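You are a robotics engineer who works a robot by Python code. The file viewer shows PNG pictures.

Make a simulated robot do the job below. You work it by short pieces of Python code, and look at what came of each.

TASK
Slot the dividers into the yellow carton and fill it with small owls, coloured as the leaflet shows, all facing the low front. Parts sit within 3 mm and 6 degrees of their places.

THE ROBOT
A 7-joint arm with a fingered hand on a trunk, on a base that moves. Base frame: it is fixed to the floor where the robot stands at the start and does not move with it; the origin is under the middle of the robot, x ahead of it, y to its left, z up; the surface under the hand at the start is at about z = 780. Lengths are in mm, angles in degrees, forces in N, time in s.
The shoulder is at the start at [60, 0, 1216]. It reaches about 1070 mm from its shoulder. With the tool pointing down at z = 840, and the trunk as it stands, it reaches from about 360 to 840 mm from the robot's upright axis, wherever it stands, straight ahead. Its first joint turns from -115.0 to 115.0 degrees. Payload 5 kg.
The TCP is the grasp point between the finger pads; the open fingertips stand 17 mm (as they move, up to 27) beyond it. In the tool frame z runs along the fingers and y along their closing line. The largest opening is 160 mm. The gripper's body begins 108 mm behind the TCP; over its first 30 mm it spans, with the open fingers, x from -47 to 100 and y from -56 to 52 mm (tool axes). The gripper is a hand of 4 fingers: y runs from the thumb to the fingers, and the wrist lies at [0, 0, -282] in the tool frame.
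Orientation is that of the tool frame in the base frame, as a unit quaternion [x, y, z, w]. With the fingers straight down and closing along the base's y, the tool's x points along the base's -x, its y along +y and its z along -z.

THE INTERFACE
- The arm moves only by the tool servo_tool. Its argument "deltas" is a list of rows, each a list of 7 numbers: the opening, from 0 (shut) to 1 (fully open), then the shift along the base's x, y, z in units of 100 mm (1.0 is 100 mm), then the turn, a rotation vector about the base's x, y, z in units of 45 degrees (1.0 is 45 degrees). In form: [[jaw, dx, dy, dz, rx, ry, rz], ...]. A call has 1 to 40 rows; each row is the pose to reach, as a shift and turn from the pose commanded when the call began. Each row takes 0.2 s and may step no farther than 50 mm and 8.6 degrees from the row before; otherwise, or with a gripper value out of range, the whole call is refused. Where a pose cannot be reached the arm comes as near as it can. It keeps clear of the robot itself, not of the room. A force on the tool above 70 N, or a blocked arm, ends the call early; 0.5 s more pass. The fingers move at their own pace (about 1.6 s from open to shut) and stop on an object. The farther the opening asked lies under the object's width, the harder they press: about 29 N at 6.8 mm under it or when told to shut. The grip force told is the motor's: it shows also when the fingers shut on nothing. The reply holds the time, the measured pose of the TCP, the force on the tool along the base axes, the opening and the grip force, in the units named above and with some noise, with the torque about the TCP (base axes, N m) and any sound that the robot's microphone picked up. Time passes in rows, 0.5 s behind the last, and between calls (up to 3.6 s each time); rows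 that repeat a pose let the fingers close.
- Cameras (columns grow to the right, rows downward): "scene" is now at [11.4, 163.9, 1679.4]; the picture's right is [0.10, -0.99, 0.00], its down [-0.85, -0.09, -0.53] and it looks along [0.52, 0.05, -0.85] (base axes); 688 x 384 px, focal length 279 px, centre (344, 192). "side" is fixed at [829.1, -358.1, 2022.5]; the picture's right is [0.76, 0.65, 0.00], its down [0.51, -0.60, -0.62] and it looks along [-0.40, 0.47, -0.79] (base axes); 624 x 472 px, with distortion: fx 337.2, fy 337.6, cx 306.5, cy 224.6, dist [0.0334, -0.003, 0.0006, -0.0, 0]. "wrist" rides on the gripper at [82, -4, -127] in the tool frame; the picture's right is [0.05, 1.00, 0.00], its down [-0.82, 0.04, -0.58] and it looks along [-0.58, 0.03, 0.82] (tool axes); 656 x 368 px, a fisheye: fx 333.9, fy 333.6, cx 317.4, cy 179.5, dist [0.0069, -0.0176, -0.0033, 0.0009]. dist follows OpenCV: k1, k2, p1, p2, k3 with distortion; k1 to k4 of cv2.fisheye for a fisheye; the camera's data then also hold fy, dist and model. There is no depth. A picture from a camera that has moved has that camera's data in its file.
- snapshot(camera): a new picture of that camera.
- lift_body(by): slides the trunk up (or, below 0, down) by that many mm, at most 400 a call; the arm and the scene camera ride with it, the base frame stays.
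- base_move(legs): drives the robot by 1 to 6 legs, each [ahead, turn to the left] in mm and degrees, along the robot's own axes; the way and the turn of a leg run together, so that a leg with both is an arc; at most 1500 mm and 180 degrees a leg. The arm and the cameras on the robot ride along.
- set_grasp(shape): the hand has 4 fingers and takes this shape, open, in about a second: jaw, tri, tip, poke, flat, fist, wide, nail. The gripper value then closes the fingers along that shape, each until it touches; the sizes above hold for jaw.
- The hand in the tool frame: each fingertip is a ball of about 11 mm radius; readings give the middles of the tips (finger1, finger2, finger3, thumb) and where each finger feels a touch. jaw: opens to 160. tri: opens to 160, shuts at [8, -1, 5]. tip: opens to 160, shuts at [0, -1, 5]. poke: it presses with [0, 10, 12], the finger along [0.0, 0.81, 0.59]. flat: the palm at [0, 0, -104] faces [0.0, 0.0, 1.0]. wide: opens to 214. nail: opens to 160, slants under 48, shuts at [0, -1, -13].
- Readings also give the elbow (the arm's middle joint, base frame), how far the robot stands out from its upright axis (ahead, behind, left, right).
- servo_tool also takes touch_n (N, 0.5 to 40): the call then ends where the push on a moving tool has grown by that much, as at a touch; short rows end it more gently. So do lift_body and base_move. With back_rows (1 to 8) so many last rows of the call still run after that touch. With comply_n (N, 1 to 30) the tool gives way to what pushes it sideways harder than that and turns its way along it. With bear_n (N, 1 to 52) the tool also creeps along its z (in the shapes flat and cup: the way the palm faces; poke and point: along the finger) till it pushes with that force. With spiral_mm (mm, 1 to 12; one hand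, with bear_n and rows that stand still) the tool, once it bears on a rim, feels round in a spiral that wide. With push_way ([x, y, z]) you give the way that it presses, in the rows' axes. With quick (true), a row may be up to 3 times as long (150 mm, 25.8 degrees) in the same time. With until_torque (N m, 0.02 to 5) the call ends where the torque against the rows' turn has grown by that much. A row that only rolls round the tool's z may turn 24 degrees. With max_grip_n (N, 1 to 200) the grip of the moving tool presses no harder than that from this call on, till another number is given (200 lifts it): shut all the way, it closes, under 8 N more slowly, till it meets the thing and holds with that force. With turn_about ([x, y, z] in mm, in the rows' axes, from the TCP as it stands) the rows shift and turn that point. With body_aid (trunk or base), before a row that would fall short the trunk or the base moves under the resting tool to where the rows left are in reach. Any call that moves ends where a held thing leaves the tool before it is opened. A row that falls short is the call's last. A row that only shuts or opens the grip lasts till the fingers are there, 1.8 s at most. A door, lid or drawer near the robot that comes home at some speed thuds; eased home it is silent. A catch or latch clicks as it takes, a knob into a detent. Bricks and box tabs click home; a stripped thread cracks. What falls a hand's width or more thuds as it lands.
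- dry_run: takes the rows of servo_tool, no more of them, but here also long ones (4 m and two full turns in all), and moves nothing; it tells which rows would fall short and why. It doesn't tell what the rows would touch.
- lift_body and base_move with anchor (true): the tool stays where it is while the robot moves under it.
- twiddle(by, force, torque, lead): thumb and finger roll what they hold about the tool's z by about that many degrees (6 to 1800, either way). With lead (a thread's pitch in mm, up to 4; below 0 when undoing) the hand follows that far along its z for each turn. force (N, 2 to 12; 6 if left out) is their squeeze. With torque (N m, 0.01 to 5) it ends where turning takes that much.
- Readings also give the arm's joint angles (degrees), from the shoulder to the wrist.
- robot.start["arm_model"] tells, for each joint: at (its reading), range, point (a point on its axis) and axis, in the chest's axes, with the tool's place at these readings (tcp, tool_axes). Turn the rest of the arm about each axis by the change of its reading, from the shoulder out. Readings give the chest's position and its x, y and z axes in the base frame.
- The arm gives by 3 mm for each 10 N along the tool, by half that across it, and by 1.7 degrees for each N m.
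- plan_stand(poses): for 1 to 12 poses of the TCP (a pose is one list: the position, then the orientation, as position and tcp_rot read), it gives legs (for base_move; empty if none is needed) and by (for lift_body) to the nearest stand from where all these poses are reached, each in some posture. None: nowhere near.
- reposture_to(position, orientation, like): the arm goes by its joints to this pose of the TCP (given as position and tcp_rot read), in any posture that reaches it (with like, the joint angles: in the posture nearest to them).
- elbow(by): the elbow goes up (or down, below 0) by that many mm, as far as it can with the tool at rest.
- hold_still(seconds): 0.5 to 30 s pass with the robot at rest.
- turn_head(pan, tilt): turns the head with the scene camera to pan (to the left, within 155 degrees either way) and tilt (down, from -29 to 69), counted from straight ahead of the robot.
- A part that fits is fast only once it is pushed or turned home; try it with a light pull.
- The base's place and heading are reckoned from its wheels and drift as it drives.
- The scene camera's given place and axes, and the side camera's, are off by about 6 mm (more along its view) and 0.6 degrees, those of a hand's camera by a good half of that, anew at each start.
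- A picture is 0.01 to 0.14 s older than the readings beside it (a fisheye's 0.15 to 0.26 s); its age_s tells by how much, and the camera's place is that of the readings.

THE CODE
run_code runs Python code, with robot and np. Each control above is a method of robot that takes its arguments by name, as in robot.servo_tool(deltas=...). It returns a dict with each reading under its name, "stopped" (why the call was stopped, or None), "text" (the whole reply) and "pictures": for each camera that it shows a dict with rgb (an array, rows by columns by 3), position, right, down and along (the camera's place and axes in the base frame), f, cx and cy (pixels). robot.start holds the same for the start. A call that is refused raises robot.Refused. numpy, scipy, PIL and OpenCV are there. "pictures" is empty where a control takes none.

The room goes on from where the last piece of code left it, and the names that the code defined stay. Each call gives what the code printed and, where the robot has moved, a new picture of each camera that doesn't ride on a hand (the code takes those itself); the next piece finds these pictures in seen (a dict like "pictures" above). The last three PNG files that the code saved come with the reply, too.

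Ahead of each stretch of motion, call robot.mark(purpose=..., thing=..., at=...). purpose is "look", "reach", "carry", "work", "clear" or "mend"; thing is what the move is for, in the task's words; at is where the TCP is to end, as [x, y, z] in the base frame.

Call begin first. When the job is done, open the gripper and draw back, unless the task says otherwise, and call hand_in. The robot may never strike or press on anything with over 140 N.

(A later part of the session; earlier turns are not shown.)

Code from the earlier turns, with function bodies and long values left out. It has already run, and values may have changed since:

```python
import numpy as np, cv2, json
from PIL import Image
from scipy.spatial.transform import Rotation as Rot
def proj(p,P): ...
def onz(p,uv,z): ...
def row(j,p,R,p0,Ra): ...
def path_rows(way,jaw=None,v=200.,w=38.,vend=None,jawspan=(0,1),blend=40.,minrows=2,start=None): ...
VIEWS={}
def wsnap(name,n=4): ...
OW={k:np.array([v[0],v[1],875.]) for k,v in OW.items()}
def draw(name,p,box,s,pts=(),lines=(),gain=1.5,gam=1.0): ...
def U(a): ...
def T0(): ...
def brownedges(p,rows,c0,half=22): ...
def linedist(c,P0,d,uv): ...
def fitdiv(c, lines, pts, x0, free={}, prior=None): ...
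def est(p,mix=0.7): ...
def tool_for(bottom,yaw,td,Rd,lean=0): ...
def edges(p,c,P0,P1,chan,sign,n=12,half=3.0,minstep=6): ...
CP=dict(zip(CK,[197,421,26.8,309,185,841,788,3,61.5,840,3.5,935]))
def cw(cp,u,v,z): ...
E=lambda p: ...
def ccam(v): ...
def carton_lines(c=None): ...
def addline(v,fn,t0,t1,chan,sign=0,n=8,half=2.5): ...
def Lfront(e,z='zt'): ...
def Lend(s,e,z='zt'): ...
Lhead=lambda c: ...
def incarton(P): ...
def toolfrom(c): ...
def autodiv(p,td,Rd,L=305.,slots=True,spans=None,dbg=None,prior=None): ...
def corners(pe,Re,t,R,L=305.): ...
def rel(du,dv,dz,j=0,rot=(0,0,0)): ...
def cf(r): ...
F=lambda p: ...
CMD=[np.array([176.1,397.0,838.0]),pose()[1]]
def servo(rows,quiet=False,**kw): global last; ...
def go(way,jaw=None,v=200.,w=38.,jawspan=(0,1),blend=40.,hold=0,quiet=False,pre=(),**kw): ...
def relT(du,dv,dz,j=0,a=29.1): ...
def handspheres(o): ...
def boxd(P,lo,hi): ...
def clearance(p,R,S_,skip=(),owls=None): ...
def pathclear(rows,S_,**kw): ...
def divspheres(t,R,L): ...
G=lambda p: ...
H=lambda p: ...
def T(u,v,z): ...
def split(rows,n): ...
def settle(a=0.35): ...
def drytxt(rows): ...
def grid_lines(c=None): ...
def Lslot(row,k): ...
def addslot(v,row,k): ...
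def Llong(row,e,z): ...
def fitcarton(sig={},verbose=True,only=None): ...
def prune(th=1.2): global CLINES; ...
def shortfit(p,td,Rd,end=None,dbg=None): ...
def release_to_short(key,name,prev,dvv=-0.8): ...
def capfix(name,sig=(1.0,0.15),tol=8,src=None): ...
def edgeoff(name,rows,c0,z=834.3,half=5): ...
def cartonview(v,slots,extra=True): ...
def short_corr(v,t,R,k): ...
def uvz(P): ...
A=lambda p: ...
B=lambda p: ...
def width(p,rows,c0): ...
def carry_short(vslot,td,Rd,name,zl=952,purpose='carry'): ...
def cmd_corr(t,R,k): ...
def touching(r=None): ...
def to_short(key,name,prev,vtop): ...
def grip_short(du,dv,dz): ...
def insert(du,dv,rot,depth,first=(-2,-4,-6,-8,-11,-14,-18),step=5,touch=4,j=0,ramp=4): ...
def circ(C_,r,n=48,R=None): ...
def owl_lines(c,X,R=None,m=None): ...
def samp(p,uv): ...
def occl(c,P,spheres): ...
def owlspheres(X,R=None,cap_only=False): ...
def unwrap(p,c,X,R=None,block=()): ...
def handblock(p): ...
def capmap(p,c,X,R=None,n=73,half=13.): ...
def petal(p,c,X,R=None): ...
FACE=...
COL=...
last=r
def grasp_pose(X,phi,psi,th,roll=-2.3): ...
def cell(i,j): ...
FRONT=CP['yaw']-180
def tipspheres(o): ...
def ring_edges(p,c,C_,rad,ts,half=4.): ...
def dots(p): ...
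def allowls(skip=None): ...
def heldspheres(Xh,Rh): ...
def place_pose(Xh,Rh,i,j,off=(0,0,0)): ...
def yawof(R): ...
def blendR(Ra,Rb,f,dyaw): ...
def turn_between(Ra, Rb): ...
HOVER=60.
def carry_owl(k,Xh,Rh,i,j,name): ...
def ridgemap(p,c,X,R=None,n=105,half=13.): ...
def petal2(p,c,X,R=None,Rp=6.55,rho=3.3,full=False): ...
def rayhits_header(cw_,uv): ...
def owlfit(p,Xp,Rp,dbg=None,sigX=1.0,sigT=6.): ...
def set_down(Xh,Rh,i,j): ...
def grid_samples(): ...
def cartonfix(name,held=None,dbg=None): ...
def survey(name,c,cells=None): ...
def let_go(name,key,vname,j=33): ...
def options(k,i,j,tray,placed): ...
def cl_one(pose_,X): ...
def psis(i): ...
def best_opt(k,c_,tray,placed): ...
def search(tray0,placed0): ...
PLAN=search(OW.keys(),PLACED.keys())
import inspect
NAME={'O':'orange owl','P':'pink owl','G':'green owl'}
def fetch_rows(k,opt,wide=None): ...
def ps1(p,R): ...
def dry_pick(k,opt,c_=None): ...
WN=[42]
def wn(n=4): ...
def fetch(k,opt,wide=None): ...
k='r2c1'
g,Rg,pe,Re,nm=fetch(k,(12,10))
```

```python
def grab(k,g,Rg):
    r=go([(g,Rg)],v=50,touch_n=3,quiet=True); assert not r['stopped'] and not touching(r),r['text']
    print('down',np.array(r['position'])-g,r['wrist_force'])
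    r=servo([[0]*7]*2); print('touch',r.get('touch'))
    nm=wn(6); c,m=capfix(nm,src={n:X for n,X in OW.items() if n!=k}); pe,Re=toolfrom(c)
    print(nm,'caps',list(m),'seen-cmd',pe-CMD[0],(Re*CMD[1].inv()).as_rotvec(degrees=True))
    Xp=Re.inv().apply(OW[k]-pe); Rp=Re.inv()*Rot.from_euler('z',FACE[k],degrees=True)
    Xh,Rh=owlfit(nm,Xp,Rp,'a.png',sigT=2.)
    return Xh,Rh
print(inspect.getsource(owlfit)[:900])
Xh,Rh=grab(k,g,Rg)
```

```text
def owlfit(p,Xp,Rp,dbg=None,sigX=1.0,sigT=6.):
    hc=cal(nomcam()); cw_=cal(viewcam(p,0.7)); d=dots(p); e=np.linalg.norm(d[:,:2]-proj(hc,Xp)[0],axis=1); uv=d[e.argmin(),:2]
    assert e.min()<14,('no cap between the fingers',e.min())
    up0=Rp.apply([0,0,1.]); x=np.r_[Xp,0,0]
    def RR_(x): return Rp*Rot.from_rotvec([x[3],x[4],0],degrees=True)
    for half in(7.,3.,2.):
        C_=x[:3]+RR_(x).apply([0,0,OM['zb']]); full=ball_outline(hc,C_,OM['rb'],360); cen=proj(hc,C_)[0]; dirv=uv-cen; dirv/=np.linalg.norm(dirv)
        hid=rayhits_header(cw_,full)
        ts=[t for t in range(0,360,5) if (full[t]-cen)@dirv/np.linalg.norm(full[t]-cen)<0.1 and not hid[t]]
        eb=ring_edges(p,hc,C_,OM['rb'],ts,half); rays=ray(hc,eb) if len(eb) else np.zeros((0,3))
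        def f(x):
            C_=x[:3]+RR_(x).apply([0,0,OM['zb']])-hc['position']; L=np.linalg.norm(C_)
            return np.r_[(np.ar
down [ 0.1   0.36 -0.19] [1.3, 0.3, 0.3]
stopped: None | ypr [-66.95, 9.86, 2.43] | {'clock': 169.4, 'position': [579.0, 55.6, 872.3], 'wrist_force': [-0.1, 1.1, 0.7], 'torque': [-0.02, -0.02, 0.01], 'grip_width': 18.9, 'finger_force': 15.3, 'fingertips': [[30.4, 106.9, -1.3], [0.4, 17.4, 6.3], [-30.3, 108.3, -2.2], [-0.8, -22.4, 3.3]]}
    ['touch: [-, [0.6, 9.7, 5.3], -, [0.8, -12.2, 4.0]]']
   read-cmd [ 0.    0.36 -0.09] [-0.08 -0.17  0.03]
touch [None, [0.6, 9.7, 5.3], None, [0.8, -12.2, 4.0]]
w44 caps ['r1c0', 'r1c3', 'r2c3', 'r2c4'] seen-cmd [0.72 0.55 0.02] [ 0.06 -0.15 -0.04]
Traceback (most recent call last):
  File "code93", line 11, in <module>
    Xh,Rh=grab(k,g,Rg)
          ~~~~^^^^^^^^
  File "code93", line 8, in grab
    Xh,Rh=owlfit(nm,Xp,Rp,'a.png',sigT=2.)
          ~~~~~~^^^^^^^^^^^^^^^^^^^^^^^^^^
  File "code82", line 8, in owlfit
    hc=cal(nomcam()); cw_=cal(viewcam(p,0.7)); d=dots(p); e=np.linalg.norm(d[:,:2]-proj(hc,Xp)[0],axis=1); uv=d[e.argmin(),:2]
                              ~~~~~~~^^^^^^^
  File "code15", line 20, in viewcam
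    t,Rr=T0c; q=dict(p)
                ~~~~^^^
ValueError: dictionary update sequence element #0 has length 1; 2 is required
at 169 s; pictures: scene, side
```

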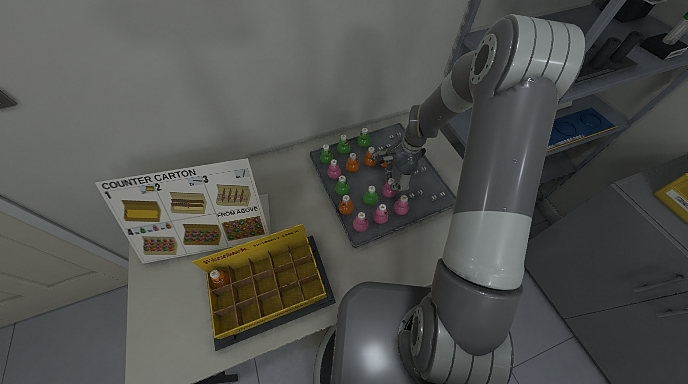

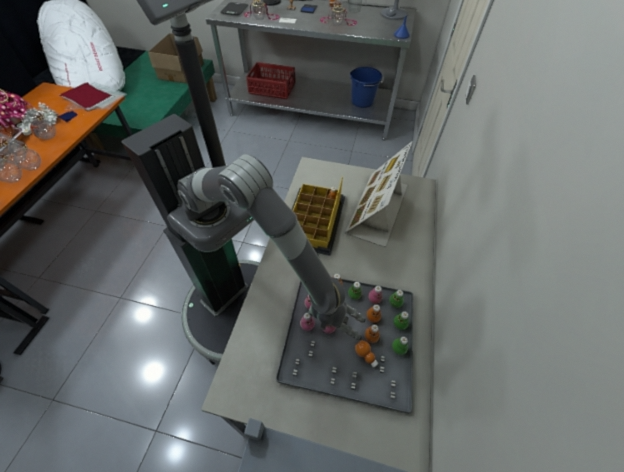

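```python
def inhand(k,nm):
    c,m=capfix(nm,src={n:X for n,X in OW.items() if n!=k}); pe,Re=toolfrom(c)
    print(nm,'caps',list(m),'seen-cmd',pe-CMD[0],(Re*CMD[1].inv()).as_rotvec(degrees=True))
    Xp=Re.inv().apply(OW[k]-pe); Rp=Re.inv()*Rot.from_euler('z',FACE[k],degrees=True)
    return owlfit(VIEWS[nm],Xp,Rp,'a.png',sigT=2.)
def grab(k,g,Rg):
    r=go([(g,Rg)],v=50,touch_n=3,quiet=True); assert not r['stopped'] and not touching(r),r['text']
    print('down',np.array(r['position'])-g,r['wrist_force'])
    r=servo([[0]*7]*2,quiet=True); print('grip',r['grip_width'],r['finger_force'],'touch',r.get('touch'),r['wrist_force'])
    assert 15<r['grip_width']<24
    return inhand(k,wn(6))
Xh,Rh=inhand(k,'w44'); print(Xh,(CMD[1]*Rh).as_euler('ZYX',degrees=True))
```

```text
w44 caps ['r1c0', 'r1c3', 'r2c3', 'r2c4'] seen-cmd [0.72 0.55 0.02] [ 0.06 -0.15 -0.04]
owl in hand: dot [ 0.65 -0.98 -2.29] moved [-0.39  0.4   0.15] tilt [0.25 0.19] yaw -0.6 (q 0.15) edges 38 med 0.18
[ 0.65 -0.98 -2.29] [-55.54   0.23   0.09]
at 169 s; pictures: a.png
```

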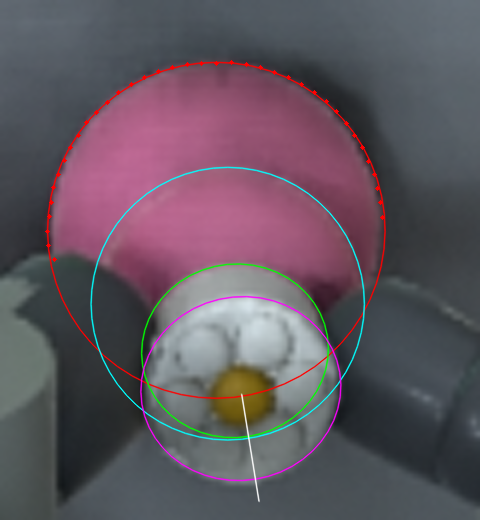

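```python
def hover_check(Xh,Rh,i,j):
    nm=wn(6); X2,R2=owlfit(VIEWS[nm],Xh,Rh,None,sigT=1.0 if i==0 else 3.)
    c,n=cartonfix(nm,held=CMD[0]+CMD[1].apply(X2)); pe,Re=toolfrom(c)
    print(nm,'seen-cmd (u,v,z)',incarton(pe)[0]-incarton(CMD[0])[0],(Re*CMD[1].inv()).as_rotvec(degrees=True)); survey(nm,c)
    big=draw(None,VIEWS[nm],(0,0,656,368),2,lines=[proj(c,l) for l in carton_lines()[:2]],gain=1.4)
    W_=np.zeros((736,1312+480,3),np.uint8); W_[:,:1312]=big; W_[:520,1312:]=owlfit.im; Image.fromarray(W_).save('a.png')
    return X2,R2,pe,Re
r=carry_owl(k,Xh,Rh,0,1,'pink owl'); X2,R2,pe,Re=hover_check(Xh,Rh,0,1)
```

```text
20 turn -98 {'header': (14.8, 20.0), 'walls': (104.1, 20.0), 'leaflet': (30.6, 20.0), 'owl': (22.1, 0.0)} {'header': (5.9, 20.0), 'walls': (40.0, 13.0), 'leaflet': (64.3, 20.0), 'owl': (14.4, 8.3)}
stopped: None | ypr [-164.46, 9.66, 2.25] | {'clock': 174.3, 'position': [223.0, 504.1, 942.0], 'wrist_force': [-0.4, -0.4, -0.2], 'torque': [0.01, -0.03, -0.01], 'grip_width': 19.2, 'finger_force': 14.9, 'fingertips': [[30.4, 93.2, 5.2], [0.4, 17.4, 6.3], [-30.4, 97.2, 4.0], [-0.8, -22.4, 3.3]]}
    ['touch: [-, [-0.4, 10.0, 5.6], -, [0.3, -11.9, 4.2]]']
   read-cmd [0.05 1.88 0.56] [-0.02  0.1   0.37]
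owl in hand: dot [ 0.86 -0.7  -2.29] moved [0.22 0.29 0.  ] tilt [0.35 0.88] yaw -0.3 (q 0.14) edges 14 med 0.36
grid fix w45 [ 1.83  1.79  0.78  0.09 -0.    0.17] n 46 med 0.28
w45 seen-cmd (u,v,z) [-0.86 -0.68  0.35] [-0.   -0.03  0.22]
  cell (0, 0) du -0.3 dv -1.2 yaw +0.6 (q 0.20, el 66)
at 174 s; pictures: scene, side, a.png
```

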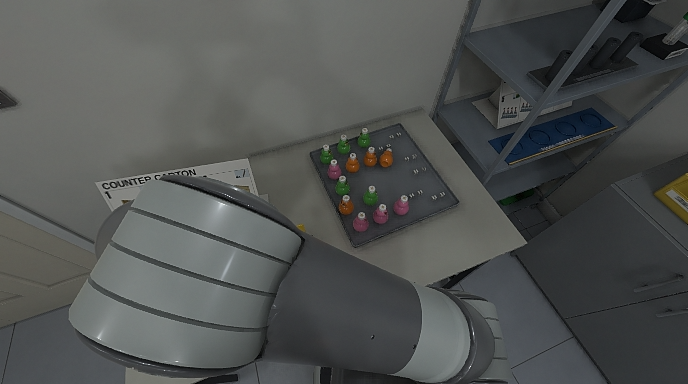

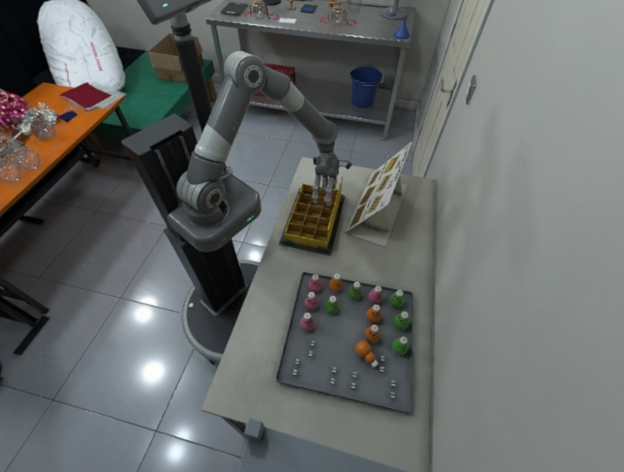

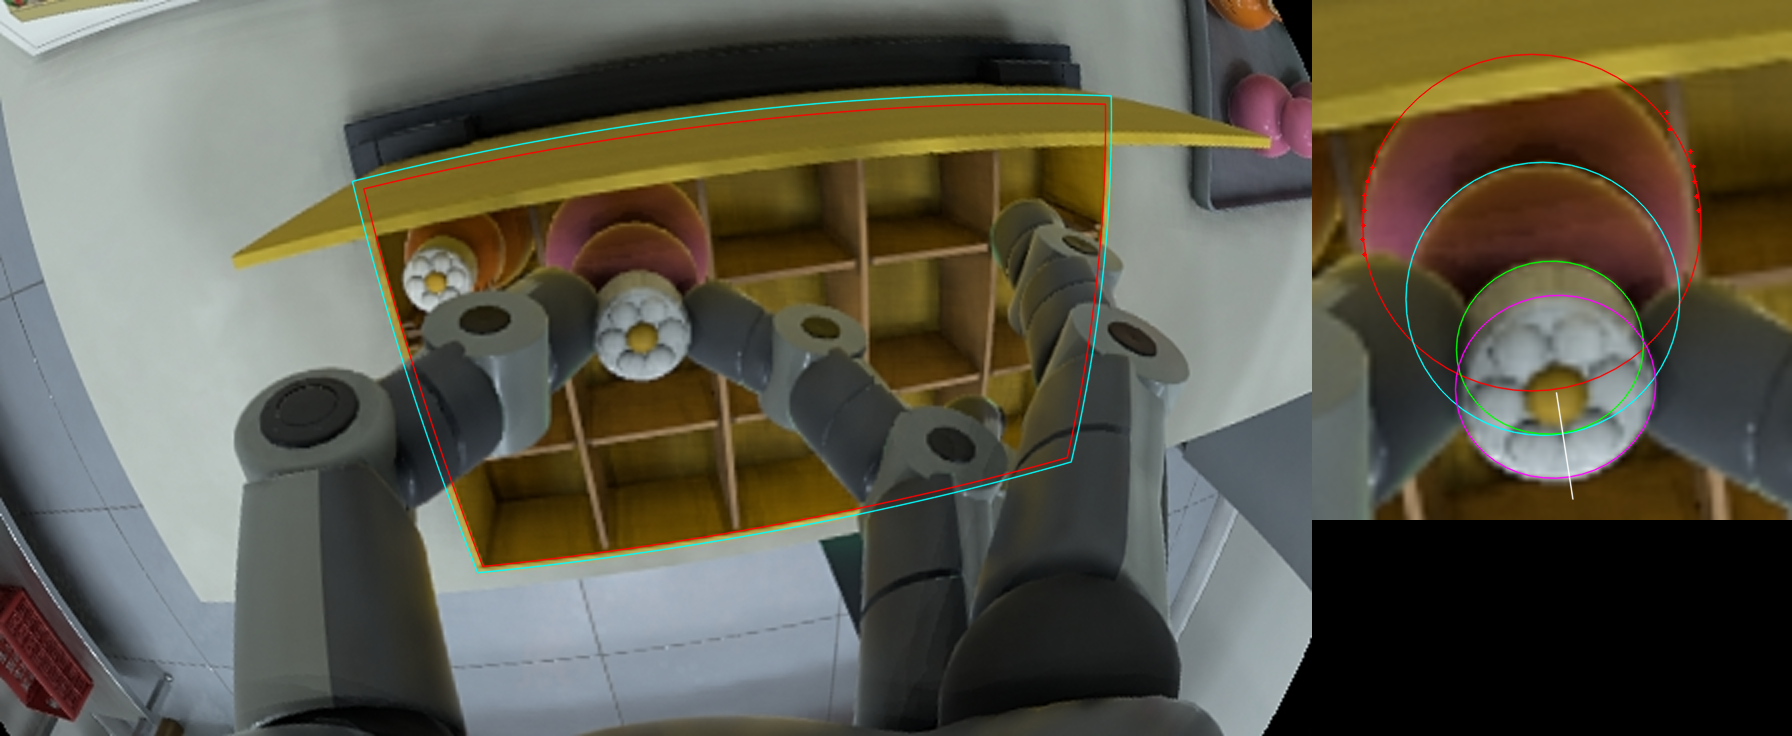

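```python
def set_down(Xh,Rh,i,j,off=(0.3,0.9)):
    pf,Rf=place_pose(Xh,Rh,i,j,(off[0],off[1],0)); p0,Ra=CMD[0].copy(),CMD[1]; H=p0[2]-pf[2]
    print('correction',incarton(pf)[0]-incarton(p0)[0],(Rf*Ra.inv()).as_rotvec(degrees=True))
    hs=list(np.arange(H-3,5,-5.))+[3.5,1.8,0.4,-0.8,-1.8]; rows=[]
    for n,h in enumerate(hs):
        f=min(1,(n+1)/4); q=p0+(pf-p0)*f; q[2]=pf[2]+h
        rows.append(row(0,q,Rot.from_rotvec((Rf*Ra.inv()).as_rotvec()*f)*Ra,p0,Ra))
    a=pathclear(rows,tipspheres(20),owls=allowls()); print(a); assert a['header'][0]>3 and a['owl'][0]>1
    r=servo(rows,touch_n=2.0,quiet=True); print('force',r['wrist_force'],'height over the floor by command %.1f, by reading %.1f'%(CMD[0][2]-pf[2],r['position'][2]-pf[2]))
    return r,pf
def mix(Xa,Ra,Xb,Rb,f=0.5): return Xa+(Xb-Xa)*f,Ra*Rot.from_rotvec((Ra.inv()*Rb).as_rotvec()*f)
Xm,Rm=mix(Xh,Rh,X2,R2); r,pf=set_down(X2,Rm,0,1)
nm=wn(6); c,n=cartonfix(nm,held=CMD[0]+CMD[1].apply(X2),dbg='a.png'); survey(nm,c,[(0,0),(0,1)]); print(r['text'][:300])
```

```text
correction [  3.13   1.23 -60.04] [-0.04  0.47  0.15]
{'header': (11.0, 16.0), 'walls': (63.2, 16.0), 'leaflet': (6.1, 8.3), 'owl': (8.6, 16.0)}
force [0.0, 0.1, 1.0] height over the floor by command -1.8, by reading -1.8
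grid fix w46 [ 0.32  2.94  0.77  0.09 -0.    0.1 ] n 34 med 0.19
  cell (0, 1) du -1.1 dv -1.1 yaw +1.5 (q 0.14, el 66)
clock: 177.7
position: [227.0, 503.9, 879.6]
tcp_rot: [0.988, 0.133, 0.082, 0.007]
wrist_force: [0.0, 0.1, 1.0]
torque: [0.03, -0.07, 0.02]
grip_width: 17.8
finger_force: 14.8
shape: tip
fingertips: [[30.4, 93.2, 5.2], [-0.2, 17.7, 6.0], [-29.6, 94.6, 3.8], [0.2, -21.2, 2.8]]
touch: [-, [-0.1, 10.8,
at 178 s; pictures: scene, side, a.png
```

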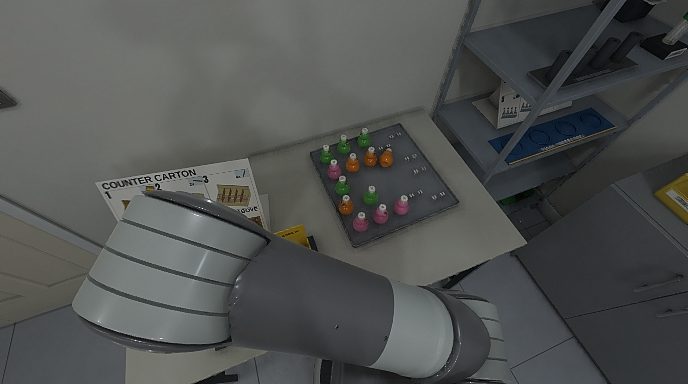

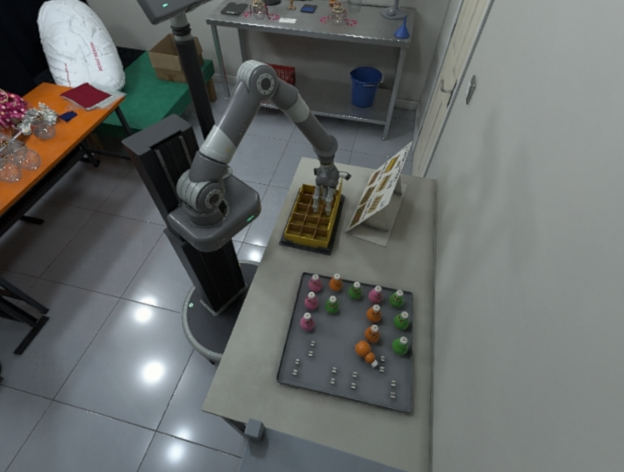

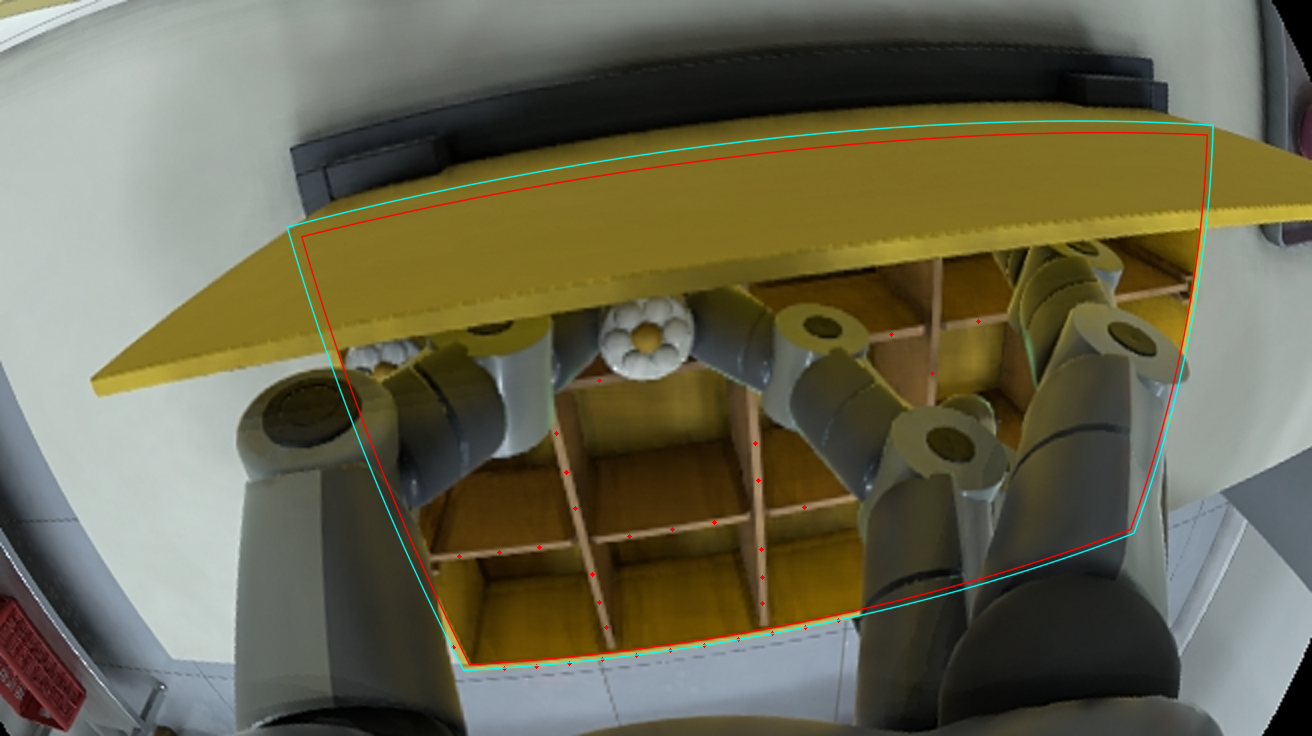

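```python
def release(k,key):
    WN[0]+=1; let_go(NAME[COL[k]],key,'w%d'%WN[0])
release(k,(0,1))
rows,g,Rg,a,b,d=fetch_rows('r2c4',(-165,0))
```

```text
opened 33.6 [[30.8, 119.8, -10.5], [0.2, 26.2, 6.7], [-30.3, 124.0, -14.9], [0.1, -29.0, 3.8]] touch None [-0.2, -0.3, -0.3]
grid fix w47 [ 0.68  2.19  1.39  0.11 -0.04  0.11] n 37 med 0.23
  cell (0, 1) du -1.3 dv +1.2 yaw -1.9 (q 0.15, el 66)
24 turn 45 {'header': (10.3, 0.0), 'walls': (56.7, 0.0), 'leaflet': (6.1, 0.0), 'owl': (3.4, 0.0)} own (4.0, 0.0) every row is in reach
at 179 s; pictures: scene, side, a.png
```

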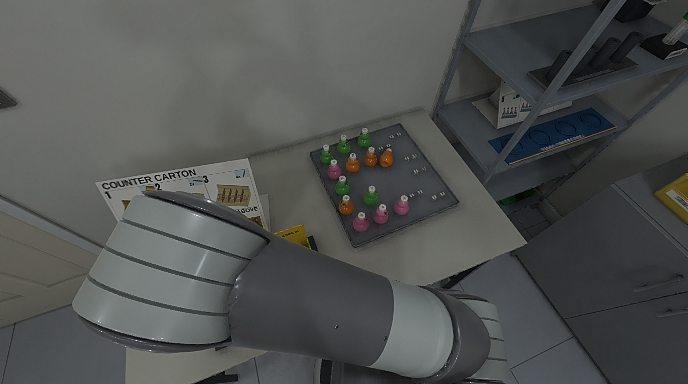

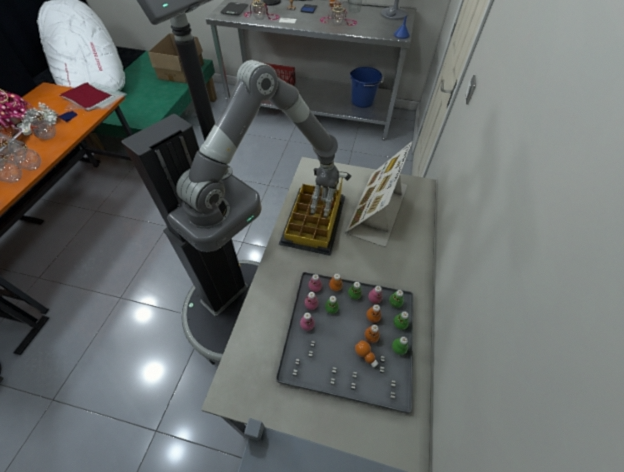

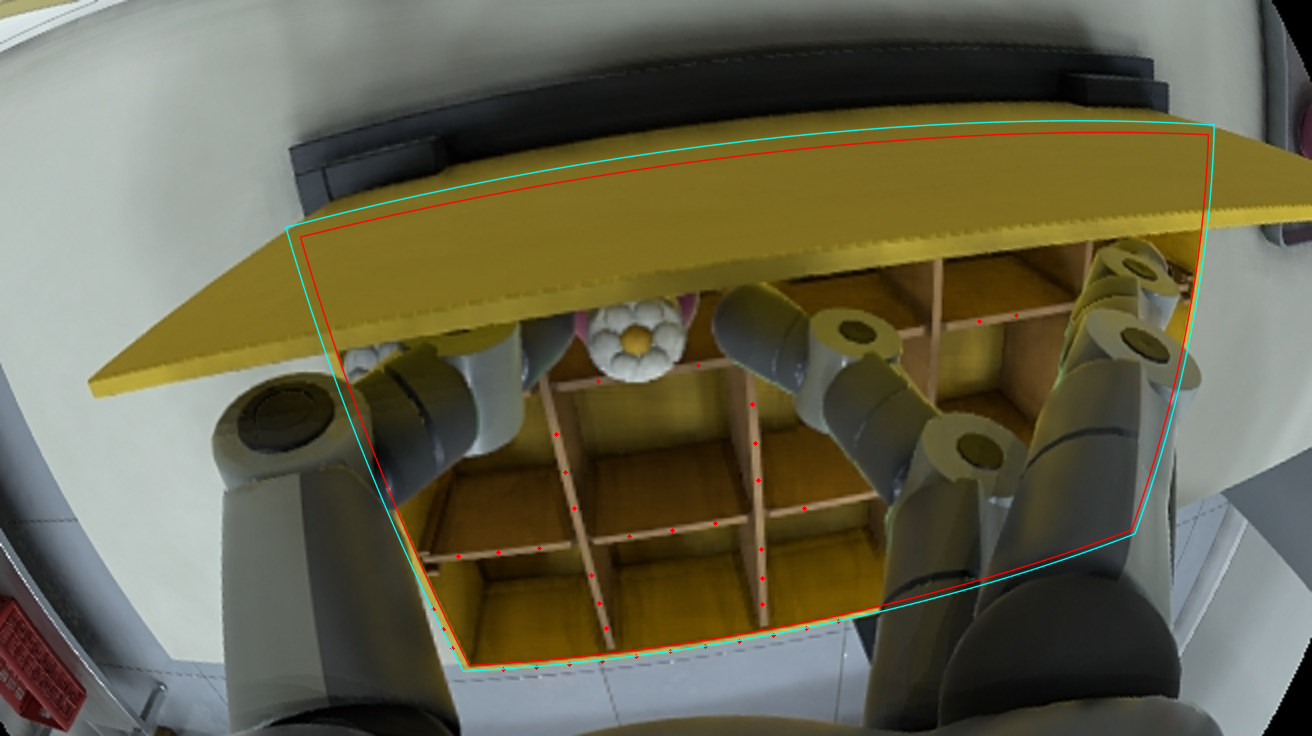

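```python
k='r2c4'; g,Rg,pe,Re,nm=fetch(k,(-165,0))
```

```text
24 turn 45 {'header': (10.3, 0.0), 'walls': (56.7, 0.0), 'leaflet': (6.1, 0.0), 'owl': (3.4, 0.0)} own (4.0, 0.0) every row is in reach
stopped: None | ypr [-119.49, -0.15, 2.3] | {'clock': 184.8, 'position': [814.8, 163.3, 897.2], 'wrist_force': [-0.2, -0.6, -0.7], 'torque': [0.01, 0.03, -0.01], 'grip_width': 34.7, 'finger_force': 0.0, 'fingertips': [[30.2, 125.0, -14.7], [0.2, 28.2, 6.7], [-30.3, 124.0, -14.9], [0.3, -30.4, 3.9]]}
   read-cmd [ 0.06  0.01 -1.34] [-0.13  0.07  0.01]
w48 caps ['r0c2', 'r0c3', 'r0c4', 'r1c3', 'r1c4', 'r2c4'] seen-cmd [-0.88 -0.54 -1.27] [-0.12 -0.02 -0.01]
petals (1.9942248880414297, 0.1397152796938375)
at 185 s; pictures: scene, side, a.png
```

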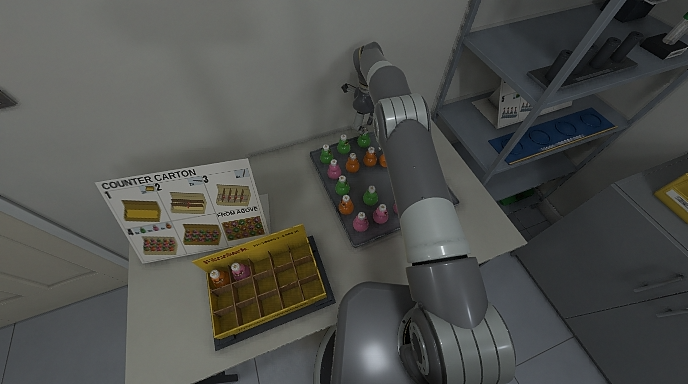

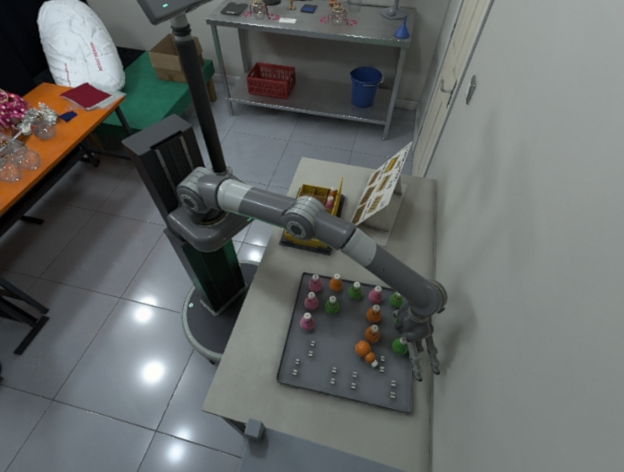

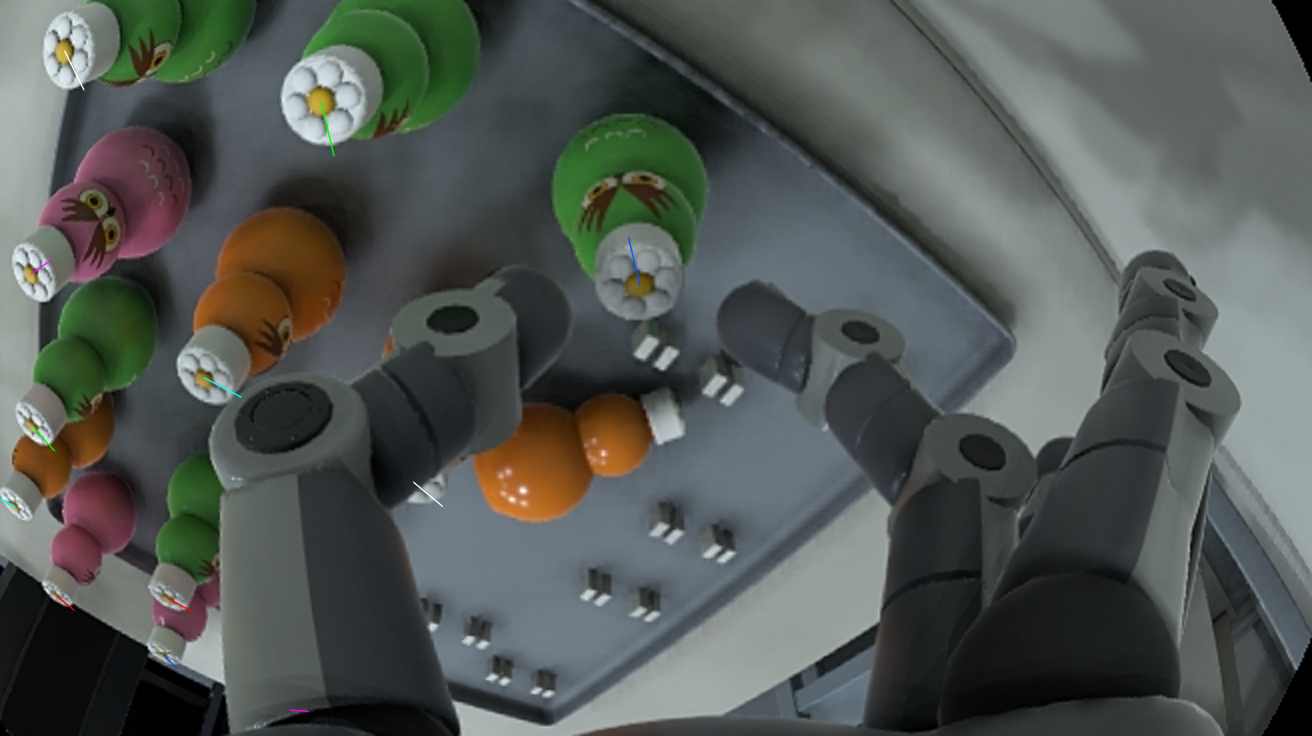

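```python
c,m=capfix(nm)
for px in [(890,0),(1000,125),(1100,255),(1280,500)]:
    P=onz(c,np.array(px)/2.,780.)[0]; print(px,P,uvz(P))
S_=tipspheres(34); Pw=CMD[0]+CMD[1].apply(S_[:,:3]); print('hand max u',max(Pw@U(29.1)+S_[:,3]))
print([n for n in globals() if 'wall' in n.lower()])
print(last['text'])
```

```text
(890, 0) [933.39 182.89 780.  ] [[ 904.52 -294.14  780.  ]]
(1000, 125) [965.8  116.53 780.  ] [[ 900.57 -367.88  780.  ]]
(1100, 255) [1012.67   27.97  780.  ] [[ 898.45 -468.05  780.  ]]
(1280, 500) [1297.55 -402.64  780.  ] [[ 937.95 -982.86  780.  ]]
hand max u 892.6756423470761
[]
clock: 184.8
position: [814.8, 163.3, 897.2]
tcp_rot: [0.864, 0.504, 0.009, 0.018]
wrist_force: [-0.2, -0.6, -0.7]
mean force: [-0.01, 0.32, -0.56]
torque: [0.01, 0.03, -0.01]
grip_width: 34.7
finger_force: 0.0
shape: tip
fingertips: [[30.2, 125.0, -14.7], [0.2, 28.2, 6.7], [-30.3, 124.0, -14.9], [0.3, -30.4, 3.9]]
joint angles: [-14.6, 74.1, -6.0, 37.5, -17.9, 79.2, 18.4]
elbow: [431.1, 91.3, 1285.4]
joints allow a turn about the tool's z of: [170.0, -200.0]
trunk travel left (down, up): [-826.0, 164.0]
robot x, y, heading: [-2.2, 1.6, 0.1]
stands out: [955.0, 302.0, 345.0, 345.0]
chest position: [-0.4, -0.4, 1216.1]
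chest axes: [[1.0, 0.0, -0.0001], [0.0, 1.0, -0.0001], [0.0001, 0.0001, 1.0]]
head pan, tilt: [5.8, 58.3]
at 185 s; pictures: none, as the robot has not moved
```

```python
_clear0=clearance
def clearance(p,R,S_,skip=(),owls=None):
    o=_clear0(p,R,S_,skip,owls); Pw=p+R.apply(S_[:,:3]); o['room']=float((900-Pw@U(29.1)-S_[:,3]).min()); return o
for (c_,k_,opt,*_) in PLAN[1:]:
    g_,R_=grasp_pose(OW[k_],FACE[k_],*opt); print(k_,round(clearance(g_,R_,tipspheres(34))['room']),end='; ')
print()
Xh,Rh=grab(k,g+[0.5,0.3,0.5],Rg); print(Xh,(CMD[1]*Rh).as_euler('ZYX',degrees=True))
```

```text
r2c4 7; r1c4 17; r2c3 80; r0c3 77; r1c1 234; r1c3 71; r2c0 307; r1c0 349; r0c2 180; r0c1 231; r0c0 333; r0c4 27; 
down [-0.14  0.21  0.76] [0.5, -0.8, -0.4]
grip 18.2 14.9 touch [None, [-0.6, 10.2, 4.9], None, [1.3, -12.5, 3.6]] [-0.3, 0.1, 0.4]
w49 caps ['r0c2', 'r0c4', 'r1c3', 'r1c4'] seen-cmd [-0.89  1.29  0.14] [0.   0.01 0.08]
owl in hand: dot [-2.    0.02 -1.28] moved [-0.8  -0.56  0.53] tilt [1.49 0.2 ] yaw +0.1 (q 0.13) edges 38 med 0.46
[-2.    0.02 -1.28] [75.56  0.19  1.48]
at 188 s; pictures: scene, side, a.png
```

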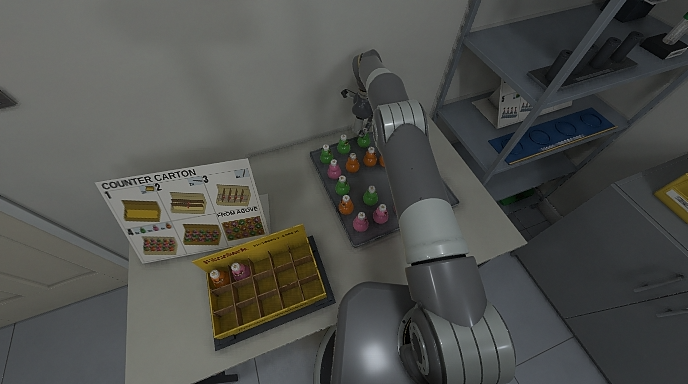

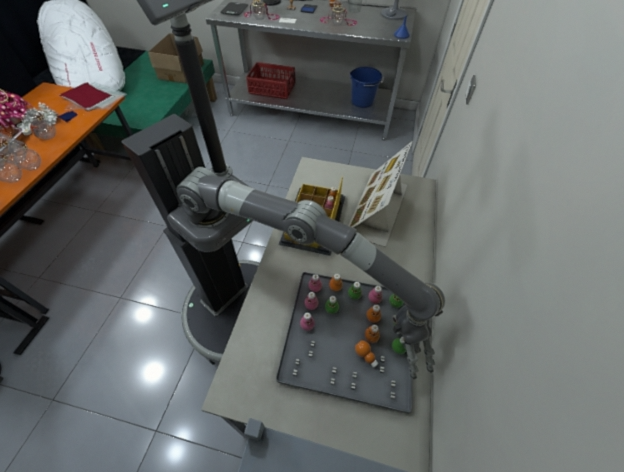

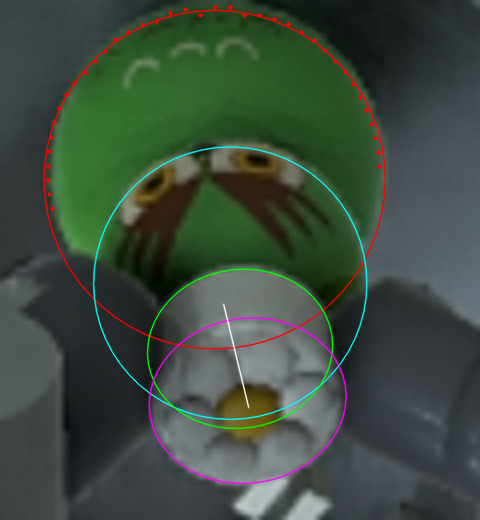

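```python
def inhand(k,nm,sigT=0.5):
    c,m=capfix(nm,src={n:X for n,X in OW.items() if n!=k}); pe,Re=toolfrom(c)
    print(nm,'caps',list(m),'seen-cmd',pe-CMD[0],(Re*CMD[1].inv()).as_rotvec(degrees=True))
    Xp=Re.inv().apply(OW[k]-pe); Rp=Re.inv()*Rot.from_euler('z',FACE[k],degrees=True)
    return owlfit(VIEWS[nm],Xp,Rp,'a.png',sigT=sigT)
Xh,Rh=inhand(k,'w49',0.1)
def carry_rows(k,Xh,Rh,i,j,mid=None):
    p=CMD[0].copy(); Ra=CMD[1]; pt,Rt=place_pose(Xh,Rh,i,j,(-3 if i==0 else 0,0,HOVER)); dy=turn_between(Ra,Rt)
    cu,cv,_=incarton(pt)[0]; u0,v0,_=incarton(p)[0]
    uin=min(cu,38) if i==0 else max(cu,-20)
    back=max(0,p@U(29.1)-740)*0.12
    P=[np.array([p[0],p[1],980.])-back*U(29.1),cw(CP,*(mid or (max(uin,15),-215)),984),cw(CP,uin if i==0 else cu,cv-45,pt[2]+(22 if i==0 else 34)),pt]
    if cv-45<-175: P[2]=cw(CP,uin if i==0 else cu,cv-30,pt[2]+22)
    L=np.cumsum([np.linalg.norm(P[a+1]-P[a]) for a in range(3)]); fr=[0]+list(np.minimum(1,L/L[1]))
    way=[(q,blendR(Ra,Rt,f,dy)) for q,f in zip(P,fr)]
    rows=path_rows(way,0,v=220,w=40,blend=24,start=tuple(CMD)); ow=allowls(k)
    a=pathclear(rows,tipspheres(20),owls=ow); b=pathclear(rows,heldspheres(Xh,Rh),owls=ow); d=drytxt(rows); print(len(rows),'turn %.0f'%dy,a,b,d)
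    ok=a['header'][0]>5 and a['owl'][0]>2 and b['owl'][0]>7 and b['header'][0]>3.5 and b['walls'][0]>5 and a['leaflet'][0]>10 and a['room'][0]>5 and d.startswith('every')
    return rows,pt,ok
def carry_owl(k,Xh,Rh,i,j,name,mid=None):
    rows,pt,ok=carry_rows(k,Xh,Rh,i,j,mid); assert ok
    robot.mark(purpose='carry',thing=name,at=list(pt-[0,0,HOVER]))
    OW.pop(k,None)
    r=servo(rows+[rows[-1]]*2); assert not r['stopped']; return r
r=carry_owl(k,Xh,Rh,2,0,'green owl'); X2,R2,pe,Re=hover_check(Xh,Rh,2,0)
```

```text
w49 caps ['r0c2', 'r0c4', 'r1c3', 'r1c4'] seen-cmd [-0.89  1.29  0.14] [0.   0.01 0.08]
owl in hand: dot [-2.43 -0.85 -0.87] moved [-1.23 -1.44  0.94] tilt [0.35 0.02] yaw +0.6 (q 0.13) edges 35 med 0.43
26 turn 131 {'header': (37.9, 18.3), 'walls': (83.7, 26.0), 'leaflet': (25.8, 17.7), 'owl': (42.5, 0.0), 'room': (6.7, 0.0)} {'header': (61.7, 16.7), 'walls': (18.2, 26.0), 'leaflet': (135.9, 18.0), 'owl': (16.6, 11.3), 'room': (84.2, 0.0)} every row is in reach
stopped: None | ypr [11.37, 0.07, 2.77] | {'clock': 194.0, 'position': [86.5, 507.6, 940.9], 'wrist_force': [-0.1, -0.5, -0.3], 'torque': [0.02, 0.01, -0.01], 'grip_width': 18.1, 'finger_force': 14.8, 'fingertips': [[29.8, 99.4, 3.9], [-0.2, 17.2, 6.3], [-29.8, 95.0, 4.4], [-0.8, -21.2, 3.1]]}
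    ['touch: [-, [-0.7, 9.9, 4.0], -, [0.5, -10.9, 4.6]]']
   read-cmd [ 2.07  2.7  -2.05] [ 0.15 -0.01  0.28]
owl in hand: dot [-2.23  0.19 -0.54] moved [0.2  1.04 0.33] tilt [ 0.38 -1.47] yaw -0.9 (q 0.13) edges 37 med 0.29
grid fix w50 [-1.25  0.36 -0.28 -0.   -0.15  0.06] n 69 med 0.17
w50 seen-cmd (u,v,z) [ 2.58 -0.53 -1.66] [ 0.01 -0.04  0.1 ]
at 194 s; pictures: scene, side, a.png
```

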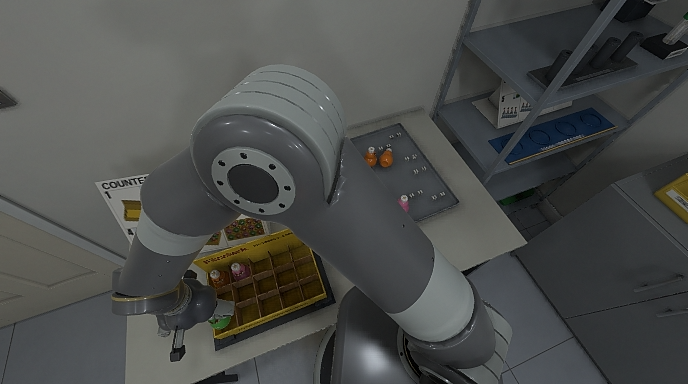

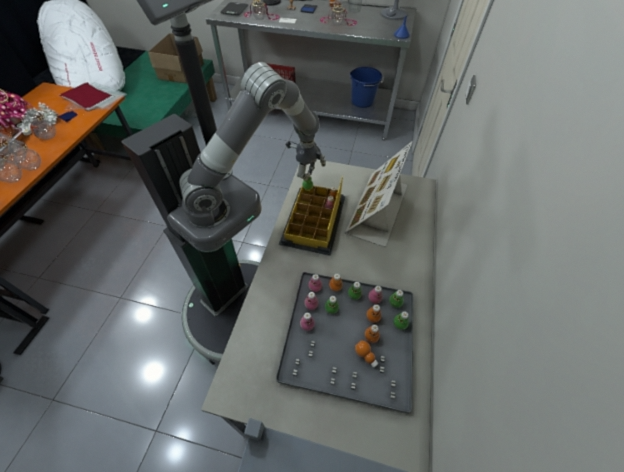

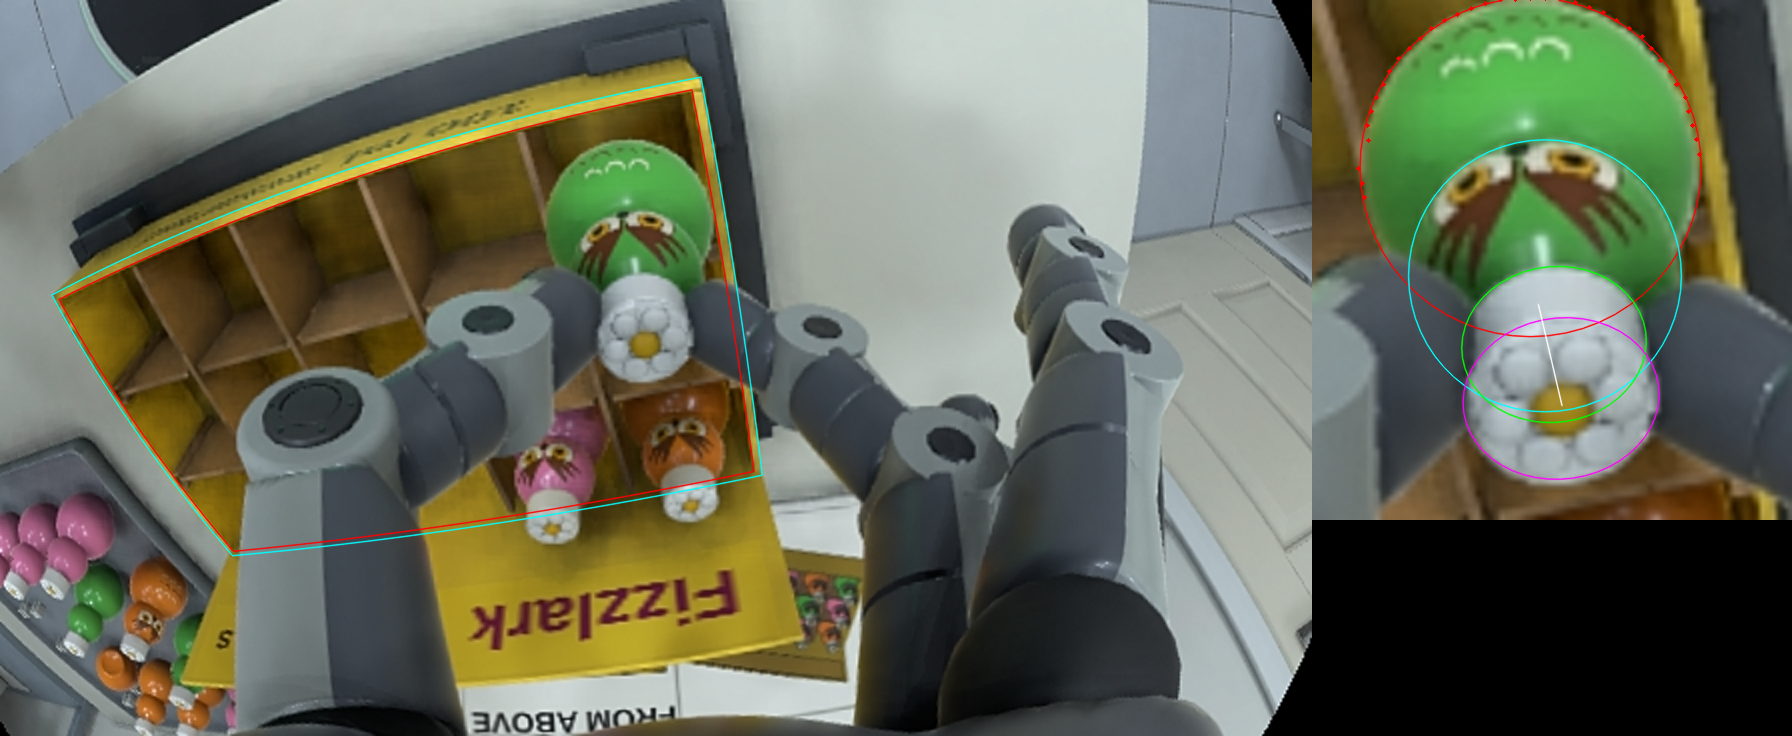

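```python
def lower(X2,R2,i,j,off=(0.6,1.5)):
    r,pf=set_down(X2,R2,i,j,off)
    nm=wn(6); c,n=cartonfix(nm,held=CMD[0]+CMD[1].apply(X2),dbg='a.png'); pe,Re=toolfrom(c)
    print('seen-cmd (u,v,z)',incarton(pe)[0]-incarton(CMD[0])[0],'read-cmd',incarton(np.array(r['position']))[0]-incarton(CMD[0])[0],'grip',r['grip_width'],r['stopped'])
    survey(nm,c,[(i,j)])
    if i>0:
        X3,R3=owlfit(VIEWS[nm],X2,R2,None,sigT=3.); B=pe+Re.apply(X3+R3.apply([0,0,-90.])); print('foot off',incarton(B)[0]-incarton(cell(i,j)-[0,0,90])[0],'tilt',(Re*R3).as_euler('ZYX',degrees=True))
    return r,pf
r,pf=lower(X2,R2,2,0)
```

```text
correction [  0.51   0.4  -59.77] [ 1.01 -1.14  0.94]
{'header': (100.6, 15.0), 'walls': (23.0, 16.0), 'leaflet': (140.9, 0.0), 'owl': (90.6, 16.0), 'room': (502.7, 0.0)}
force [-0.1, 0.0, -0.3] height over the floor by command -1.8, by reading -0.7
grid fix w51 [-0.58  0.66  0.01  0.09  0.    0.1 ] n 72 med 0.19
seen-cmd (u,v,z) [ 1.28 -0.22  0.86] read-cmd [1.02 0.29 1.13] grip 18.1 None
  cell (2, 0) du +1.8 dv +1.3 yaw -0.0 (q 0.13, el 55)
owl in hand: dot [-2.31  0.2  -0.41] moved [-0.08  0.01  0.12] tilt [0.13 0.82] yaw +0.0 (q 0.14) edges 29 med 0.60
foot off [ 3.09  1.45 -1.06] tilt [-153.29    0.72   -0.11]
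at 198 s; pictures: scene, side, a.png
```

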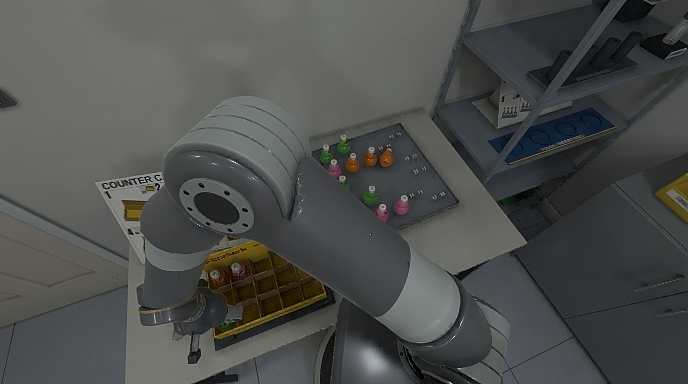

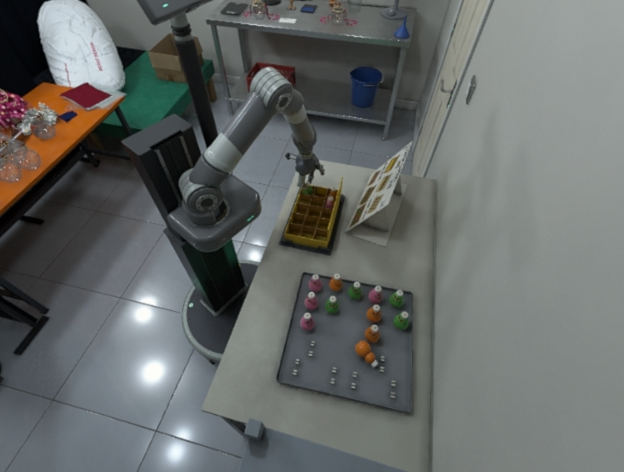

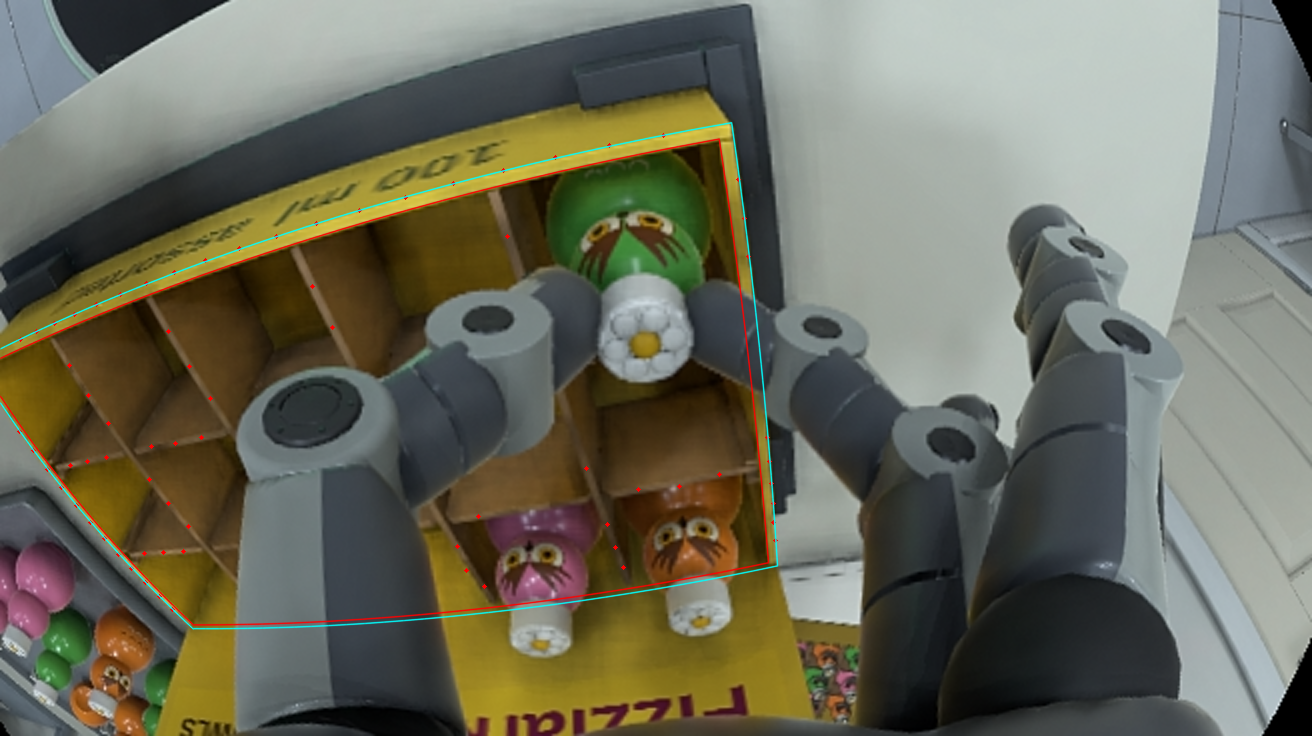

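```python
def seat(du,dv,dz,dyaw=0.):
    d=du*U(CP['yaw'])+dv*U(CP['yaw']+90); rows=[]
    n=max(3,int(np.ceil(abs(dz)/1.3)))
    for a in range(1,n+1):
        f=min(1,a/max(1,n-2)); rows.append([0,d[0]*f/100,d[1]*f/100,dz*a/n/100,0,0,dyaw*f/45])
    r=servo(rows,touch_n=1.5,quiet=True); print('seated: force',r['wrist_force'],r['stopped'],'grip',r['grip_width']); return r
seat(-1.6,-1.3,-1.2); release(k,(2,0))
```

```text
seated: force [-0.4, 0.2, -0.2] None grip 18.1
opened 32.8 [[29.9, 124.9, -14.7], [0.4, 27.2, 6.1], [-29.9, 122.4, -11.3], [-0.3, -28.6, 4.4]] touch None [0.3, -0.1, 0.2]
grid fix w52 [-1.09  0.83 -0.45  0.11  0.01  0.11] n 73 med 0.23
  cell (2, 0) du -0.8 dv -0.3 yaw +0.2 (q 0.20, el 54)
at 200 s; pictures: scene, side, a.png
```

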